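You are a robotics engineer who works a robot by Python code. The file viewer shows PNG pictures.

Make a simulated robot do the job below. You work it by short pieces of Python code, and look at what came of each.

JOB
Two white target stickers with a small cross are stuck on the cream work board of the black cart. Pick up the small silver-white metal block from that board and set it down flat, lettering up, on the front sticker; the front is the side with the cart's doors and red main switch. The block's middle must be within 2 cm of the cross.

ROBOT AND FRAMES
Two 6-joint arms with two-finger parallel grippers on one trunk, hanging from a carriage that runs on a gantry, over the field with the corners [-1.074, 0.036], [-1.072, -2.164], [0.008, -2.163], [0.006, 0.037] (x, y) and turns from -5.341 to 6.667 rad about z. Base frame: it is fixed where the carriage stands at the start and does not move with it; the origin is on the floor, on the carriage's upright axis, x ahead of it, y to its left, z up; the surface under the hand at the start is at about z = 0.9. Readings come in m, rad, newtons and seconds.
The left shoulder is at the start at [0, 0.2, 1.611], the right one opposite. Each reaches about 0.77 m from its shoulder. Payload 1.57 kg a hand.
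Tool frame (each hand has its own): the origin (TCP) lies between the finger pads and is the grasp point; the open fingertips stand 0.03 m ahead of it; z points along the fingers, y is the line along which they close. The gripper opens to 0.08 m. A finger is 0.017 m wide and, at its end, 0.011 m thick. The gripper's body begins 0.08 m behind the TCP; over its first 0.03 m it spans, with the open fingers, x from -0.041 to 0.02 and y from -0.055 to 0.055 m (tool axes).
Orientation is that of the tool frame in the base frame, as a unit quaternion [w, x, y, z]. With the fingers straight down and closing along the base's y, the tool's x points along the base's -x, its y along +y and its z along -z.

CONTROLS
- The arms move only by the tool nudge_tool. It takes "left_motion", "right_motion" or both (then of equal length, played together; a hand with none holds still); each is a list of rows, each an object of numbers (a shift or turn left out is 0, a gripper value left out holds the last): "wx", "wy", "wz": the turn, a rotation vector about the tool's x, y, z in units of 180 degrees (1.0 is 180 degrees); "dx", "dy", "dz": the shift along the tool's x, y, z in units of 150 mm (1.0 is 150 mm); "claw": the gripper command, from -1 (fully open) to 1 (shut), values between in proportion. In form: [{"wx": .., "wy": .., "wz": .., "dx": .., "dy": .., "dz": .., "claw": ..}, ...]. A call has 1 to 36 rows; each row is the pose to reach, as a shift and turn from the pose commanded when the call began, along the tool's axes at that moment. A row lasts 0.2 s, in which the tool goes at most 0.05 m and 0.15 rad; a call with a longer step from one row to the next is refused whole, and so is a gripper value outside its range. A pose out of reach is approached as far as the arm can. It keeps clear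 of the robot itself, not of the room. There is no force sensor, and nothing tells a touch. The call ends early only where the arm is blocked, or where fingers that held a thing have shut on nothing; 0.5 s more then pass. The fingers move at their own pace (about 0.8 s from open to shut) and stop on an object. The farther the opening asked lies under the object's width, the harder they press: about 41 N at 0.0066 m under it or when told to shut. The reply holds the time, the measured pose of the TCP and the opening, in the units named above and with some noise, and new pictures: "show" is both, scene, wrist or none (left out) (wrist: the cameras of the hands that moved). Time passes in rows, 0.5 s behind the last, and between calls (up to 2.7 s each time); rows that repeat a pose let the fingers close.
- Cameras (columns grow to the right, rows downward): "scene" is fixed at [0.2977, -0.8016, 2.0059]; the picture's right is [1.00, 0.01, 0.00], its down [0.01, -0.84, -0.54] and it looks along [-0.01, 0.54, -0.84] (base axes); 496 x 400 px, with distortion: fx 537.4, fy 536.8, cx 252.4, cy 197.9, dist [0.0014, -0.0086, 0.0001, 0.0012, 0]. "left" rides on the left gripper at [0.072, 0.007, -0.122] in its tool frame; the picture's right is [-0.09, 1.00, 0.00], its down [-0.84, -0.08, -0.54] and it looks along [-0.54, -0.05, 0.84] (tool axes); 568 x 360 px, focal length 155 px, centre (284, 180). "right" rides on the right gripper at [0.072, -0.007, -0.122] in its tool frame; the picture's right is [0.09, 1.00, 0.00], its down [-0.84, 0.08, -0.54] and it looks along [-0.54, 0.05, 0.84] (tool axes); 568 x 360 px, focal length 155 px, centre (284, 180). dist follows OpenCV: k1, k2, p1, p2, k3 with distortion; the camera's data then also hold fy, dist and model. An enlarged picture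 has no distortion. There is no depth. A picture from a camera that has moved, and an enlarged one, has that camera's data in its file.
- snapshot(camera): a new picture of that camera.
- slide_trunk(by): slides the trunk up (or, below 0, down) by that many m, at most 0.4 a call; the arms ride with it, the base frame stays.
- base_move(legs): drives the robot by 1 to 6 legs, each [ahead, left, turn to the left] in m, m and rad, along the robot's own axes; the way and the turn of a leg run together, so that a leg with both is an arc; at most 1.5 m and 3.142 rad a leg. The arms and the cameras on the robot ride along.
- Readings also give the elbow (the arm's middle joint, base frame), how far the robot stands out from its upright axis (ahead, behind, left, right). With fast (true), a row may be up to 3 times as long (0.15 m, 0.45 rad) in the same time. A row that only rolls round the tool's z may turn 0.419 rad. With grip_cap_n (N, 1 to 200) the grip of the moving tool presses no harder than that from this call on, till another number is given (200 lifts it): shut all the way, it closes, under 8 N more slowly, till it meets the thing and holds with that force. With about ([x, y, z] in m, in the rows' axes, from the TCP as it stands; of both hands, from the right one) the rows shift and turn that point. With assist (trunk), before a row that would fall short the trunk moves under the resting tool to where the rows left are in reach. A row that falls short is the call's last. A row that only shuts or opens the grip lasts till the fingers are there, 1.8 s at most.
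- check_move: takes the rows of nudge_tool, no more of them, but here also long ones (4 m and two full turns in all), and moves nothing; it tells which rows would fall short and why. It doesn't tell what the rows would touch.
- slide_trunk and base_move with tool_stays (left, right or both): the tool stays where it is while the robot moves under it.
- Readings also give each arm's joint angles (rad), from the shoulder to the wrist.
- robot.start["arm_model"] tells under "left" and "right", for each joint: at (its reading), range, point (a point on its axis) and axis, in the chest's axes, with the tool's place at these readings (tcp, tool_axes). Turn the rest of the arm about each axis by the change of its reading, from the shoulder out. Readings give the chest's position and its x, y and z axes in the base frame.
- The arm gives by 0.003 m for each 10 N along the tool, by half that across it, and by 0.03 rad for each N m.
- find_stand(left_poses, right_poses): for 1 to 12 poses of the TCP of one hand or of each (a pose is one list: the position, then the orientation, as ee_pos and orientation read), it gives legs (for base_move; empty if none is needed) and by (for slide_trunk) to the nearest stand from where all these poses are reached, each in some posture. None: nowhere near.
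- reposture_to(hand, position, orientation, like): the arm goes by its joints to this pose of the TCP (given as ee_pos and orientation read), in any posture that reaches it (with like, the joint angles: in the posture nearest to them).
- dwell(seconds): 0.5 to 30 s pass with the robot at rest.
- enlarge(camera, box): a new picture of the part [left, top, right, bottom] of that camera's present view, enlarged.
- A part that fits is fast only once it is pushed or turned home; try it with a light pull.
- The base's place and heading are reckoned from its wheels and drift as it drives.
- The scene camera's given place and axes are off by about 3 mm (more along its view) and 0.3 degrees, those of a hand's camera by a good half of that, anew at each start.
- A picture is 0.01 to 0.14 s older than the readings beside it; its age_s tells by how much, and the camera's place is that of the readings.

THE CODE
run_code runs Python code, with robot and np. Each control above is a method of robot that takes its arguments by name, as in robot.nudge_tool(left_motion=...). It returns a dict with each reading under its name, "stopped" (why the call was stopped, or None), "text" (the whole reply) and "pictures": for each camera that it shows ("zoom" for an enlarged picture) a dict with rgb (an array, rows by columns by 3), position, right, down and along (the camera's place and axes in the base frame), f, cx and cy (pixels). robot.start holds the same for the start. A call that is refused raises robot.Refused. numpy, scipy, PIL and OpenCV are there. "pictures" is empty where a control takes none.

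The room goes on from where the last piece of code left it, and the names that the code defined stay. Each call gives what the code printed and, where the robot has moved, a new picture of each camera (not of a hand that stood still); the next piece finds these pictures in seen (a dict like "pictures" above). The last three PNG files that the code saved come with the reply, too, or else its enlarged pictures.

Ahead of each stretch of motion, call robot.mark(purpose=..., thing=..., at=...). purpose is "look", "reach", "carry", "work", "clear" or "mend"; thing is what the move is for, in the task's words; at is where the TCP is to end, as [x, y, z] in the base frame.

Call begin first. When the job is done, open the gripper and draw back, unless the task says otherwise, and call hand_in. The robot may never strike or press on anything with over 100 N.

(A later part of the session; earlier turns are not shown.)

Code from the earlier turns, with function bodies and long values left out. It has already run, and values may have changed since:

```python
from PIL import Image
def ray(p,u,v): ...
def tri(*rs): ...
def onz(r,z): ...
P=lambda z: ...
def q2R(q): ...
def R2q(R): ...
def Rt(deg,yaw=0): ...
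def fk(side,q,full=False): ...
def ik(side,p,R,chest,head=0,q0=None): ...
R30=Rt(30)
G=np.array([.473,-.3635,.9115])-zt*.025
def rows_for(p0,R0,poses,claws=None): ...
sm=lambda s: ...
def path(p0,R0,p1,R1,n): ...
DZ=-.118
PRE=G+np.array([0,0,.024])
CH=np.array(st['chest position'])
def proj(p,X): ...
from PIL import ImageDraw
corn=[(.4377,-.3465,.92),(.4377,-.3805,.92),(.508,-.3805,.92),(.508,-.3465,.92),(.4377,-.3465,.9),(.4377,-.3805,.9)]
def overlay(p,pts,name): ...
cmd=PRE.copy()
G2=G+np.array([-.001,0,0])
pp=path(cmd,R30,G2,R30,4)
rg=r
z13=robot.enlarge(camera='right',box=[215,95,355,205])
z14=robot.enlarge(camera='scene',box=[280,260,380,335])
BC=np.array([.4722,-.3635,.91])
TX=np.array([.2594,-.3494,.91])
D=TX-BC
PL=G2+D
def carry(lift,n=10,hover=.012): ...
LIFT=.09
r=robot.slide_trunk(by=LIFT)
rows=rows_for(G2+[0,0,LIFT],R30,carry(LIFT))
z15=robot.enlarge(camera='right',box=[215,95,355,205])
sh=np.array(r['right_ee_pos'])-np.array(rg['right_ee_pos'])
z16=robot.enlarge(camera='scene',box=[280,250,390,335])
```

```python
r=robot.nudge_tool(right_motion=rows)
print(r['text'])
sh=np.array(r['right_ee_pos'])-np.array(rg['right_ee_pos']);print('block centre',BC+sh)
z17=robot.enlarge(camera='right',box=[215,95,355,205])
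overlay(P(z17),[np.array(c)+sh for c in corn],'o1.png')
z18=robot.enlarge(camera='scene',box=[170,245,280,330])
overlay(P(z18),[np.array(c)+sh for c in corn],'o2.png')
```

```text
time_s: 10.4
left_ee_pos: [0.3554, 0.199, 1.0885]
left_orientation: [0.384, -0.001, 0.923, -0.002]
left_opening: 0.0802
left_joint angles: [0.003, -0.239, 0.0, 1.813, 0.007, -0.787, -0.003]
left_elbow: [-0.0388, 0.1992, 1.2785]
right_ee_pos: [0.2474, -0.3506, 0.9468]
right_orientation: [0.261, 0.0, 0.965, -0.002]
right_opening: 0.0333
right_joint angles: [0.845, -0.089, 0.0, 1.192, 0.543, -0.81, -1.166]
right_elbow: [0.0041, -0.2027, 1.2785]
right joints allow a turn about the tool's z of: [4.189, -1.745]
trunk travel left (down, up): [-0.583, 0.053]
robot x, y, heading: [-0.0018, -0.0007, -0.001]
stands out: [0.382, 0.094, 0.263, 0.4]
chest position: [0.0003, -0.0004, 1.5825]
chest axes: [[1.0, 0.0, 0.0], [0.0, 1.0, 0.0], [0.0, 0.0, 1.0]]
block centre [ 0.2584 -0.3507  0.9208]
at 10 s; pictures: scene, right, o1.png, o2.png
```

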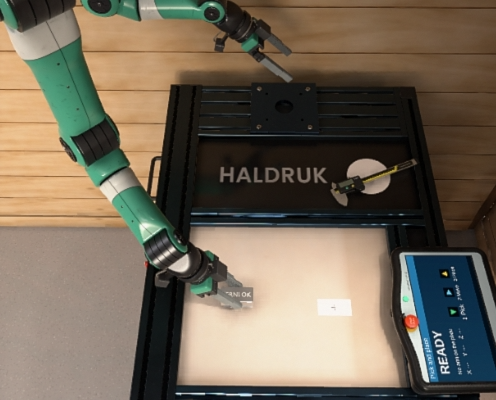

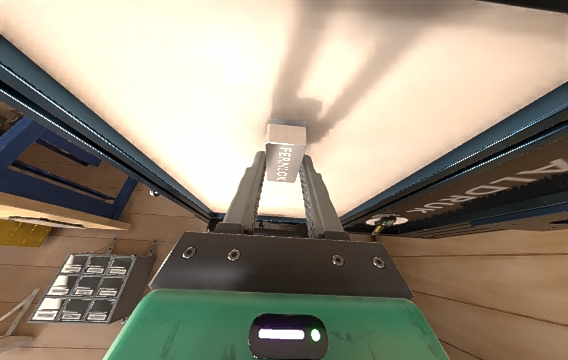

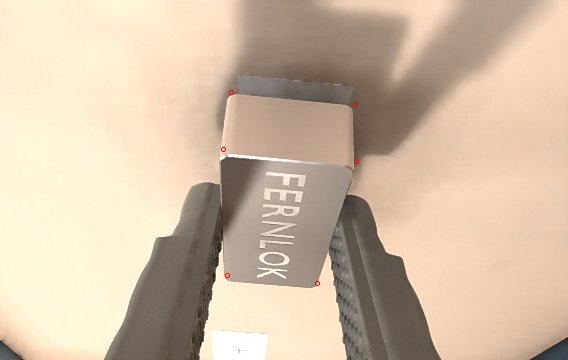

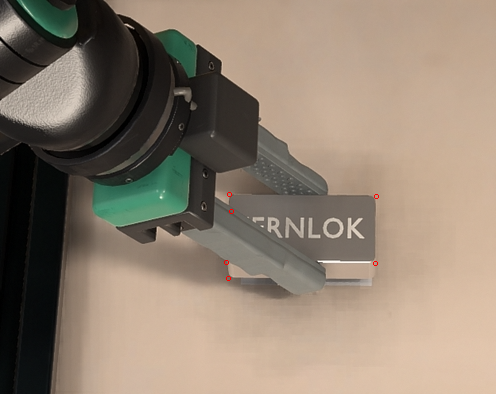

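```python
cmd=PL+[0,0,.012]
PL2=PL+[.001,.001,-.0005]
r=robot.nudge_tool(right_motion=rows_for(cmd,R30,path(cmd,R30,PL2,R30,3)))
print(r['text'])
sh=np.array(r['right_ee_pos'])-np.array(rg['right_ee_pos']);print('block centre',BC+sh)
z19=robot.enlarge(camera='right',box=[215,95,355,205])
z20=robot.enlarge(camera='scene',box=[200,270,280,330])
CH2=np.array(r['chest position'])
up=path(PL2,R30,PL2+[.02,0,.11],Rt(48,-10),7)
for p,R in up: print(p,ik('right',p,R,CH2))
rowsUp=rows_for(PL2,R30,[(PL2,R30)]+up,[-1]*8)
print(robot.check_move(right_motion=rowsUp)['text'])
```

```text
time_s: 11.3
left_ee_pos: [0.3554, 0.199, 1.0885]
left_orientation: [0.384, -0.001, 0.923, -0.002]
left_opening: 0.0802
left_joint angles: [0.003, -0.239, 0.0, 1.813, 0.007, -0.787, -0.003]
left_elbow: [-0.0388, 0.1992, 1.2785]
right_ee_pos: [0.2486, -0.3485, 0.9345]
right_orientation: [0.261, 0.0, 0.965, -0.002]
right_opening: 0.0333
right_joint angles: [0.831, -0.056, 0.0, 1.091, 0.576, -0.747, -1.204]
right_elbow: [0.0114, -0.2104, 1.2778]
right joints allow a turn about the tool's z of: [4.189, -1.745]
trunk travel left (down, up): [-0.583, 0.053]
robot x, y, heading: [-0.0018, -0.0007, -0.001]
stands out: [0.382, 0.094, 0.263, 0.398]
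chest position: [0.0003, -0.0004, 1.5825]
chest axes: [[1.0, 0.0, 0.0], [0.0, 1.0, 0.0001], [0.0, -0.0001, 1.0]]
block centre [ 0.2596 -0.3486  0.9085]
[ 0.2488 -0.3484  0.9387] (array([ 0.8367, -0.0738,  0.    ,  1.122 ,  0.5873, -0.7513, -1.2033]), np.float64(5.25731527243437e-09), np.float64(0.20866662361731014))
[ 0.2517 -0.3484  0.9545] (array([ 0.8453, -0.1206,  0.    ,  1.2238,  0.6093, -0.7699, -1.1857]), np.float64(1.2086596791196262e-08), np.float64(0.19003249863761262))
[ 0.2556 -0.3484  0.9759] (array([ 0.8547, -0.1766,  0.    ,  1.3443,  0.6426, -0.7837, -1.164 ]), np.float64(2.9573140598108653e-10), np.float64(0.17623459872782798))
[ 0.2598 -0.3484  0.9994] (array([ 0.8612, -0.2301,  0.    ,  1.4578,  0.6809, -0.7863, -1.1411]), np.float64(1.539170123766894e-09), np.float64(0.17366169651981855))
[ 0.2637 -0.3484  1.0208] (array([ 0.8631, -0.2739,  0.    ,  1.5498,  0.716 , -0.7786, -1.1189]), np.float64(1.0346673776366017e-08), np.float64(0.1813045500831959))
[ 0.2666 -0.3484  1.0366] (array([ 0.8615, -0.3035,  0.    ,  1.6111,  0.741 , -0.7673, -1.1014]), np.float64(2.6776200439175432e-14), np.float64(0.1926094001908396))
[ 0.2677 -0.3484  1.0427] (array([ 0.8601, -0.3144,  0.    ,  1.6337,  0.7504, -0.7617, -1.0943]), np.float64(1.593583734714897e-13), np.float64(0.1982720757424984))
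every row is in reach
at 11 s; pictures: scene, right, 044_zoom.png, 045_zoom.png
```

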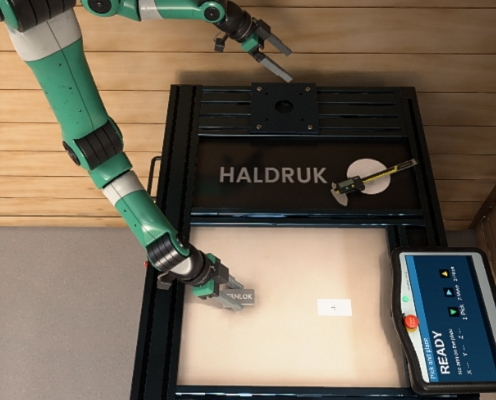

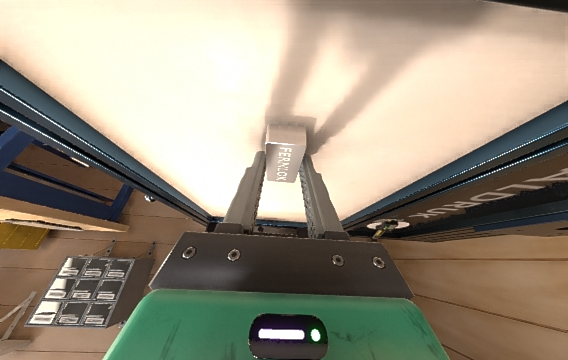

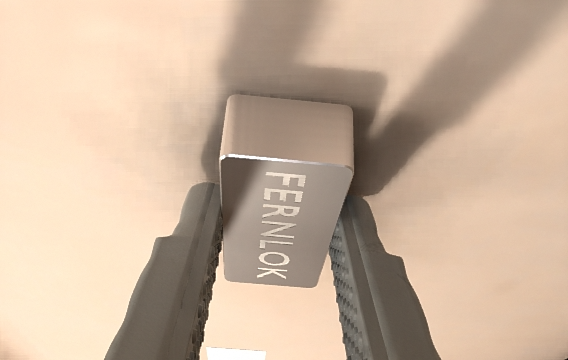

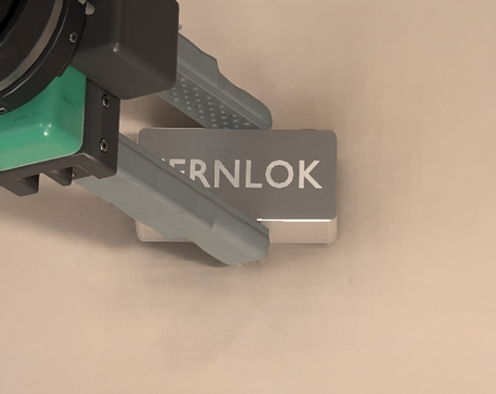

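```python
robot.mark(purpose='clear',thing='small silver-white metal block',at=[float(v) for v in up[-1][0]])
r=robot.nudge_tool(right_motion=rowsUp)
print(r['text'])
z21=robot.enlarge(camera='scene',box=[200,270,280,330])
im=Image.fromarray(np.array(P(z21)['rgb'],dtype=np.uint8));d=ImageDraw.Draw(im)
d.polygon([(148.5,151.5),(326,153.5),(324.5,241),(145,239)],outline='red');d.ellipse([234,194,238,198],outline='red');im.save('o2.png')
z22=robot.enlarge(camera='right',box=[200,0,360,110])
overlay(P(z22),[np.array(c)+D for c in corn]+[(.2594,-.3494,.92)],'o1.png')
```

```text
time_s: 13.7
left_ee_pos: [0.3554, 0.1989, 1.0885]
left_orientation: [0.384, -0.001, 0.923, -0.002]
left_opening: 0.0802
left_joint angles: [0.003, -0.239, 0.0, 1.813, 0.007, -0.787, -0.003]
left_elbow: [-0.0388, 0.1992, 1.2785]
right_ee_pos: [0.268, -0.3486, 1.0441]
right_orientation: [0.405, 0.078, 0.91, -0.034]
right_opening: 0.0798
right_joint angles: [0.859, -0.309, 0.0, 1.634, 0.745, -0.77, -1.089]
right_elbow: [-0.0413, -0.1537, 1.2838]
right joints allow a turn about the tool's z of: [4.014, -1.92]
trunk travel left (down, up): [-0.583, 0.053]
robot x, y, heading: [-0.0018, -0.0007, -0.001]
stands out: [0.382, 0.106, 0.263, 0.404]
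chest position: [0.0003, -0.0004, 1.5825]
chest axes: [[1.0, 0.0, 0.0], [0.0, 1.0, 0.0], [0.0, 0.0, 1.0]]
at 14 s; pictures: scene, right, o2.png, o1.png
```

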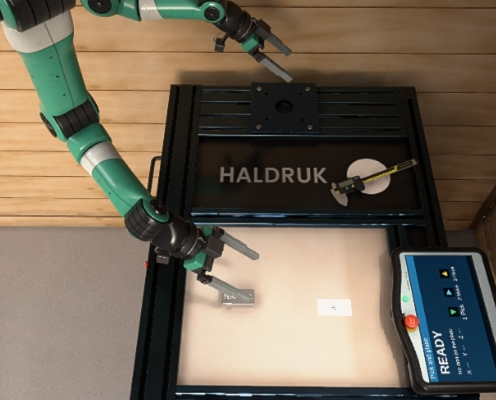

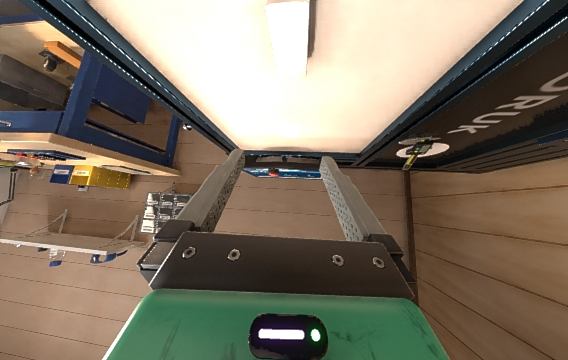

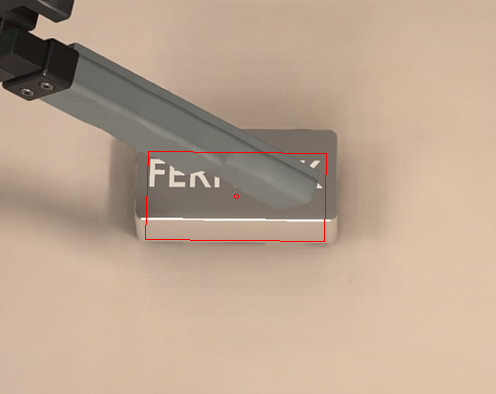

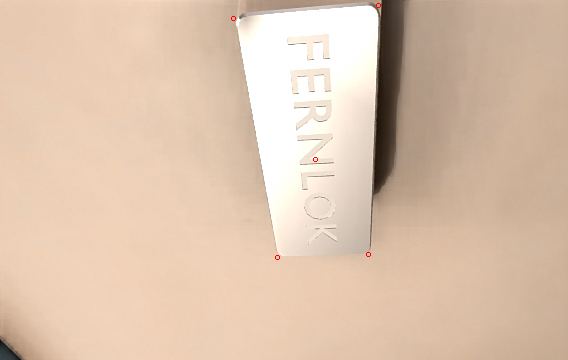

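Request:
hand_in()

```text
Handed in.
```

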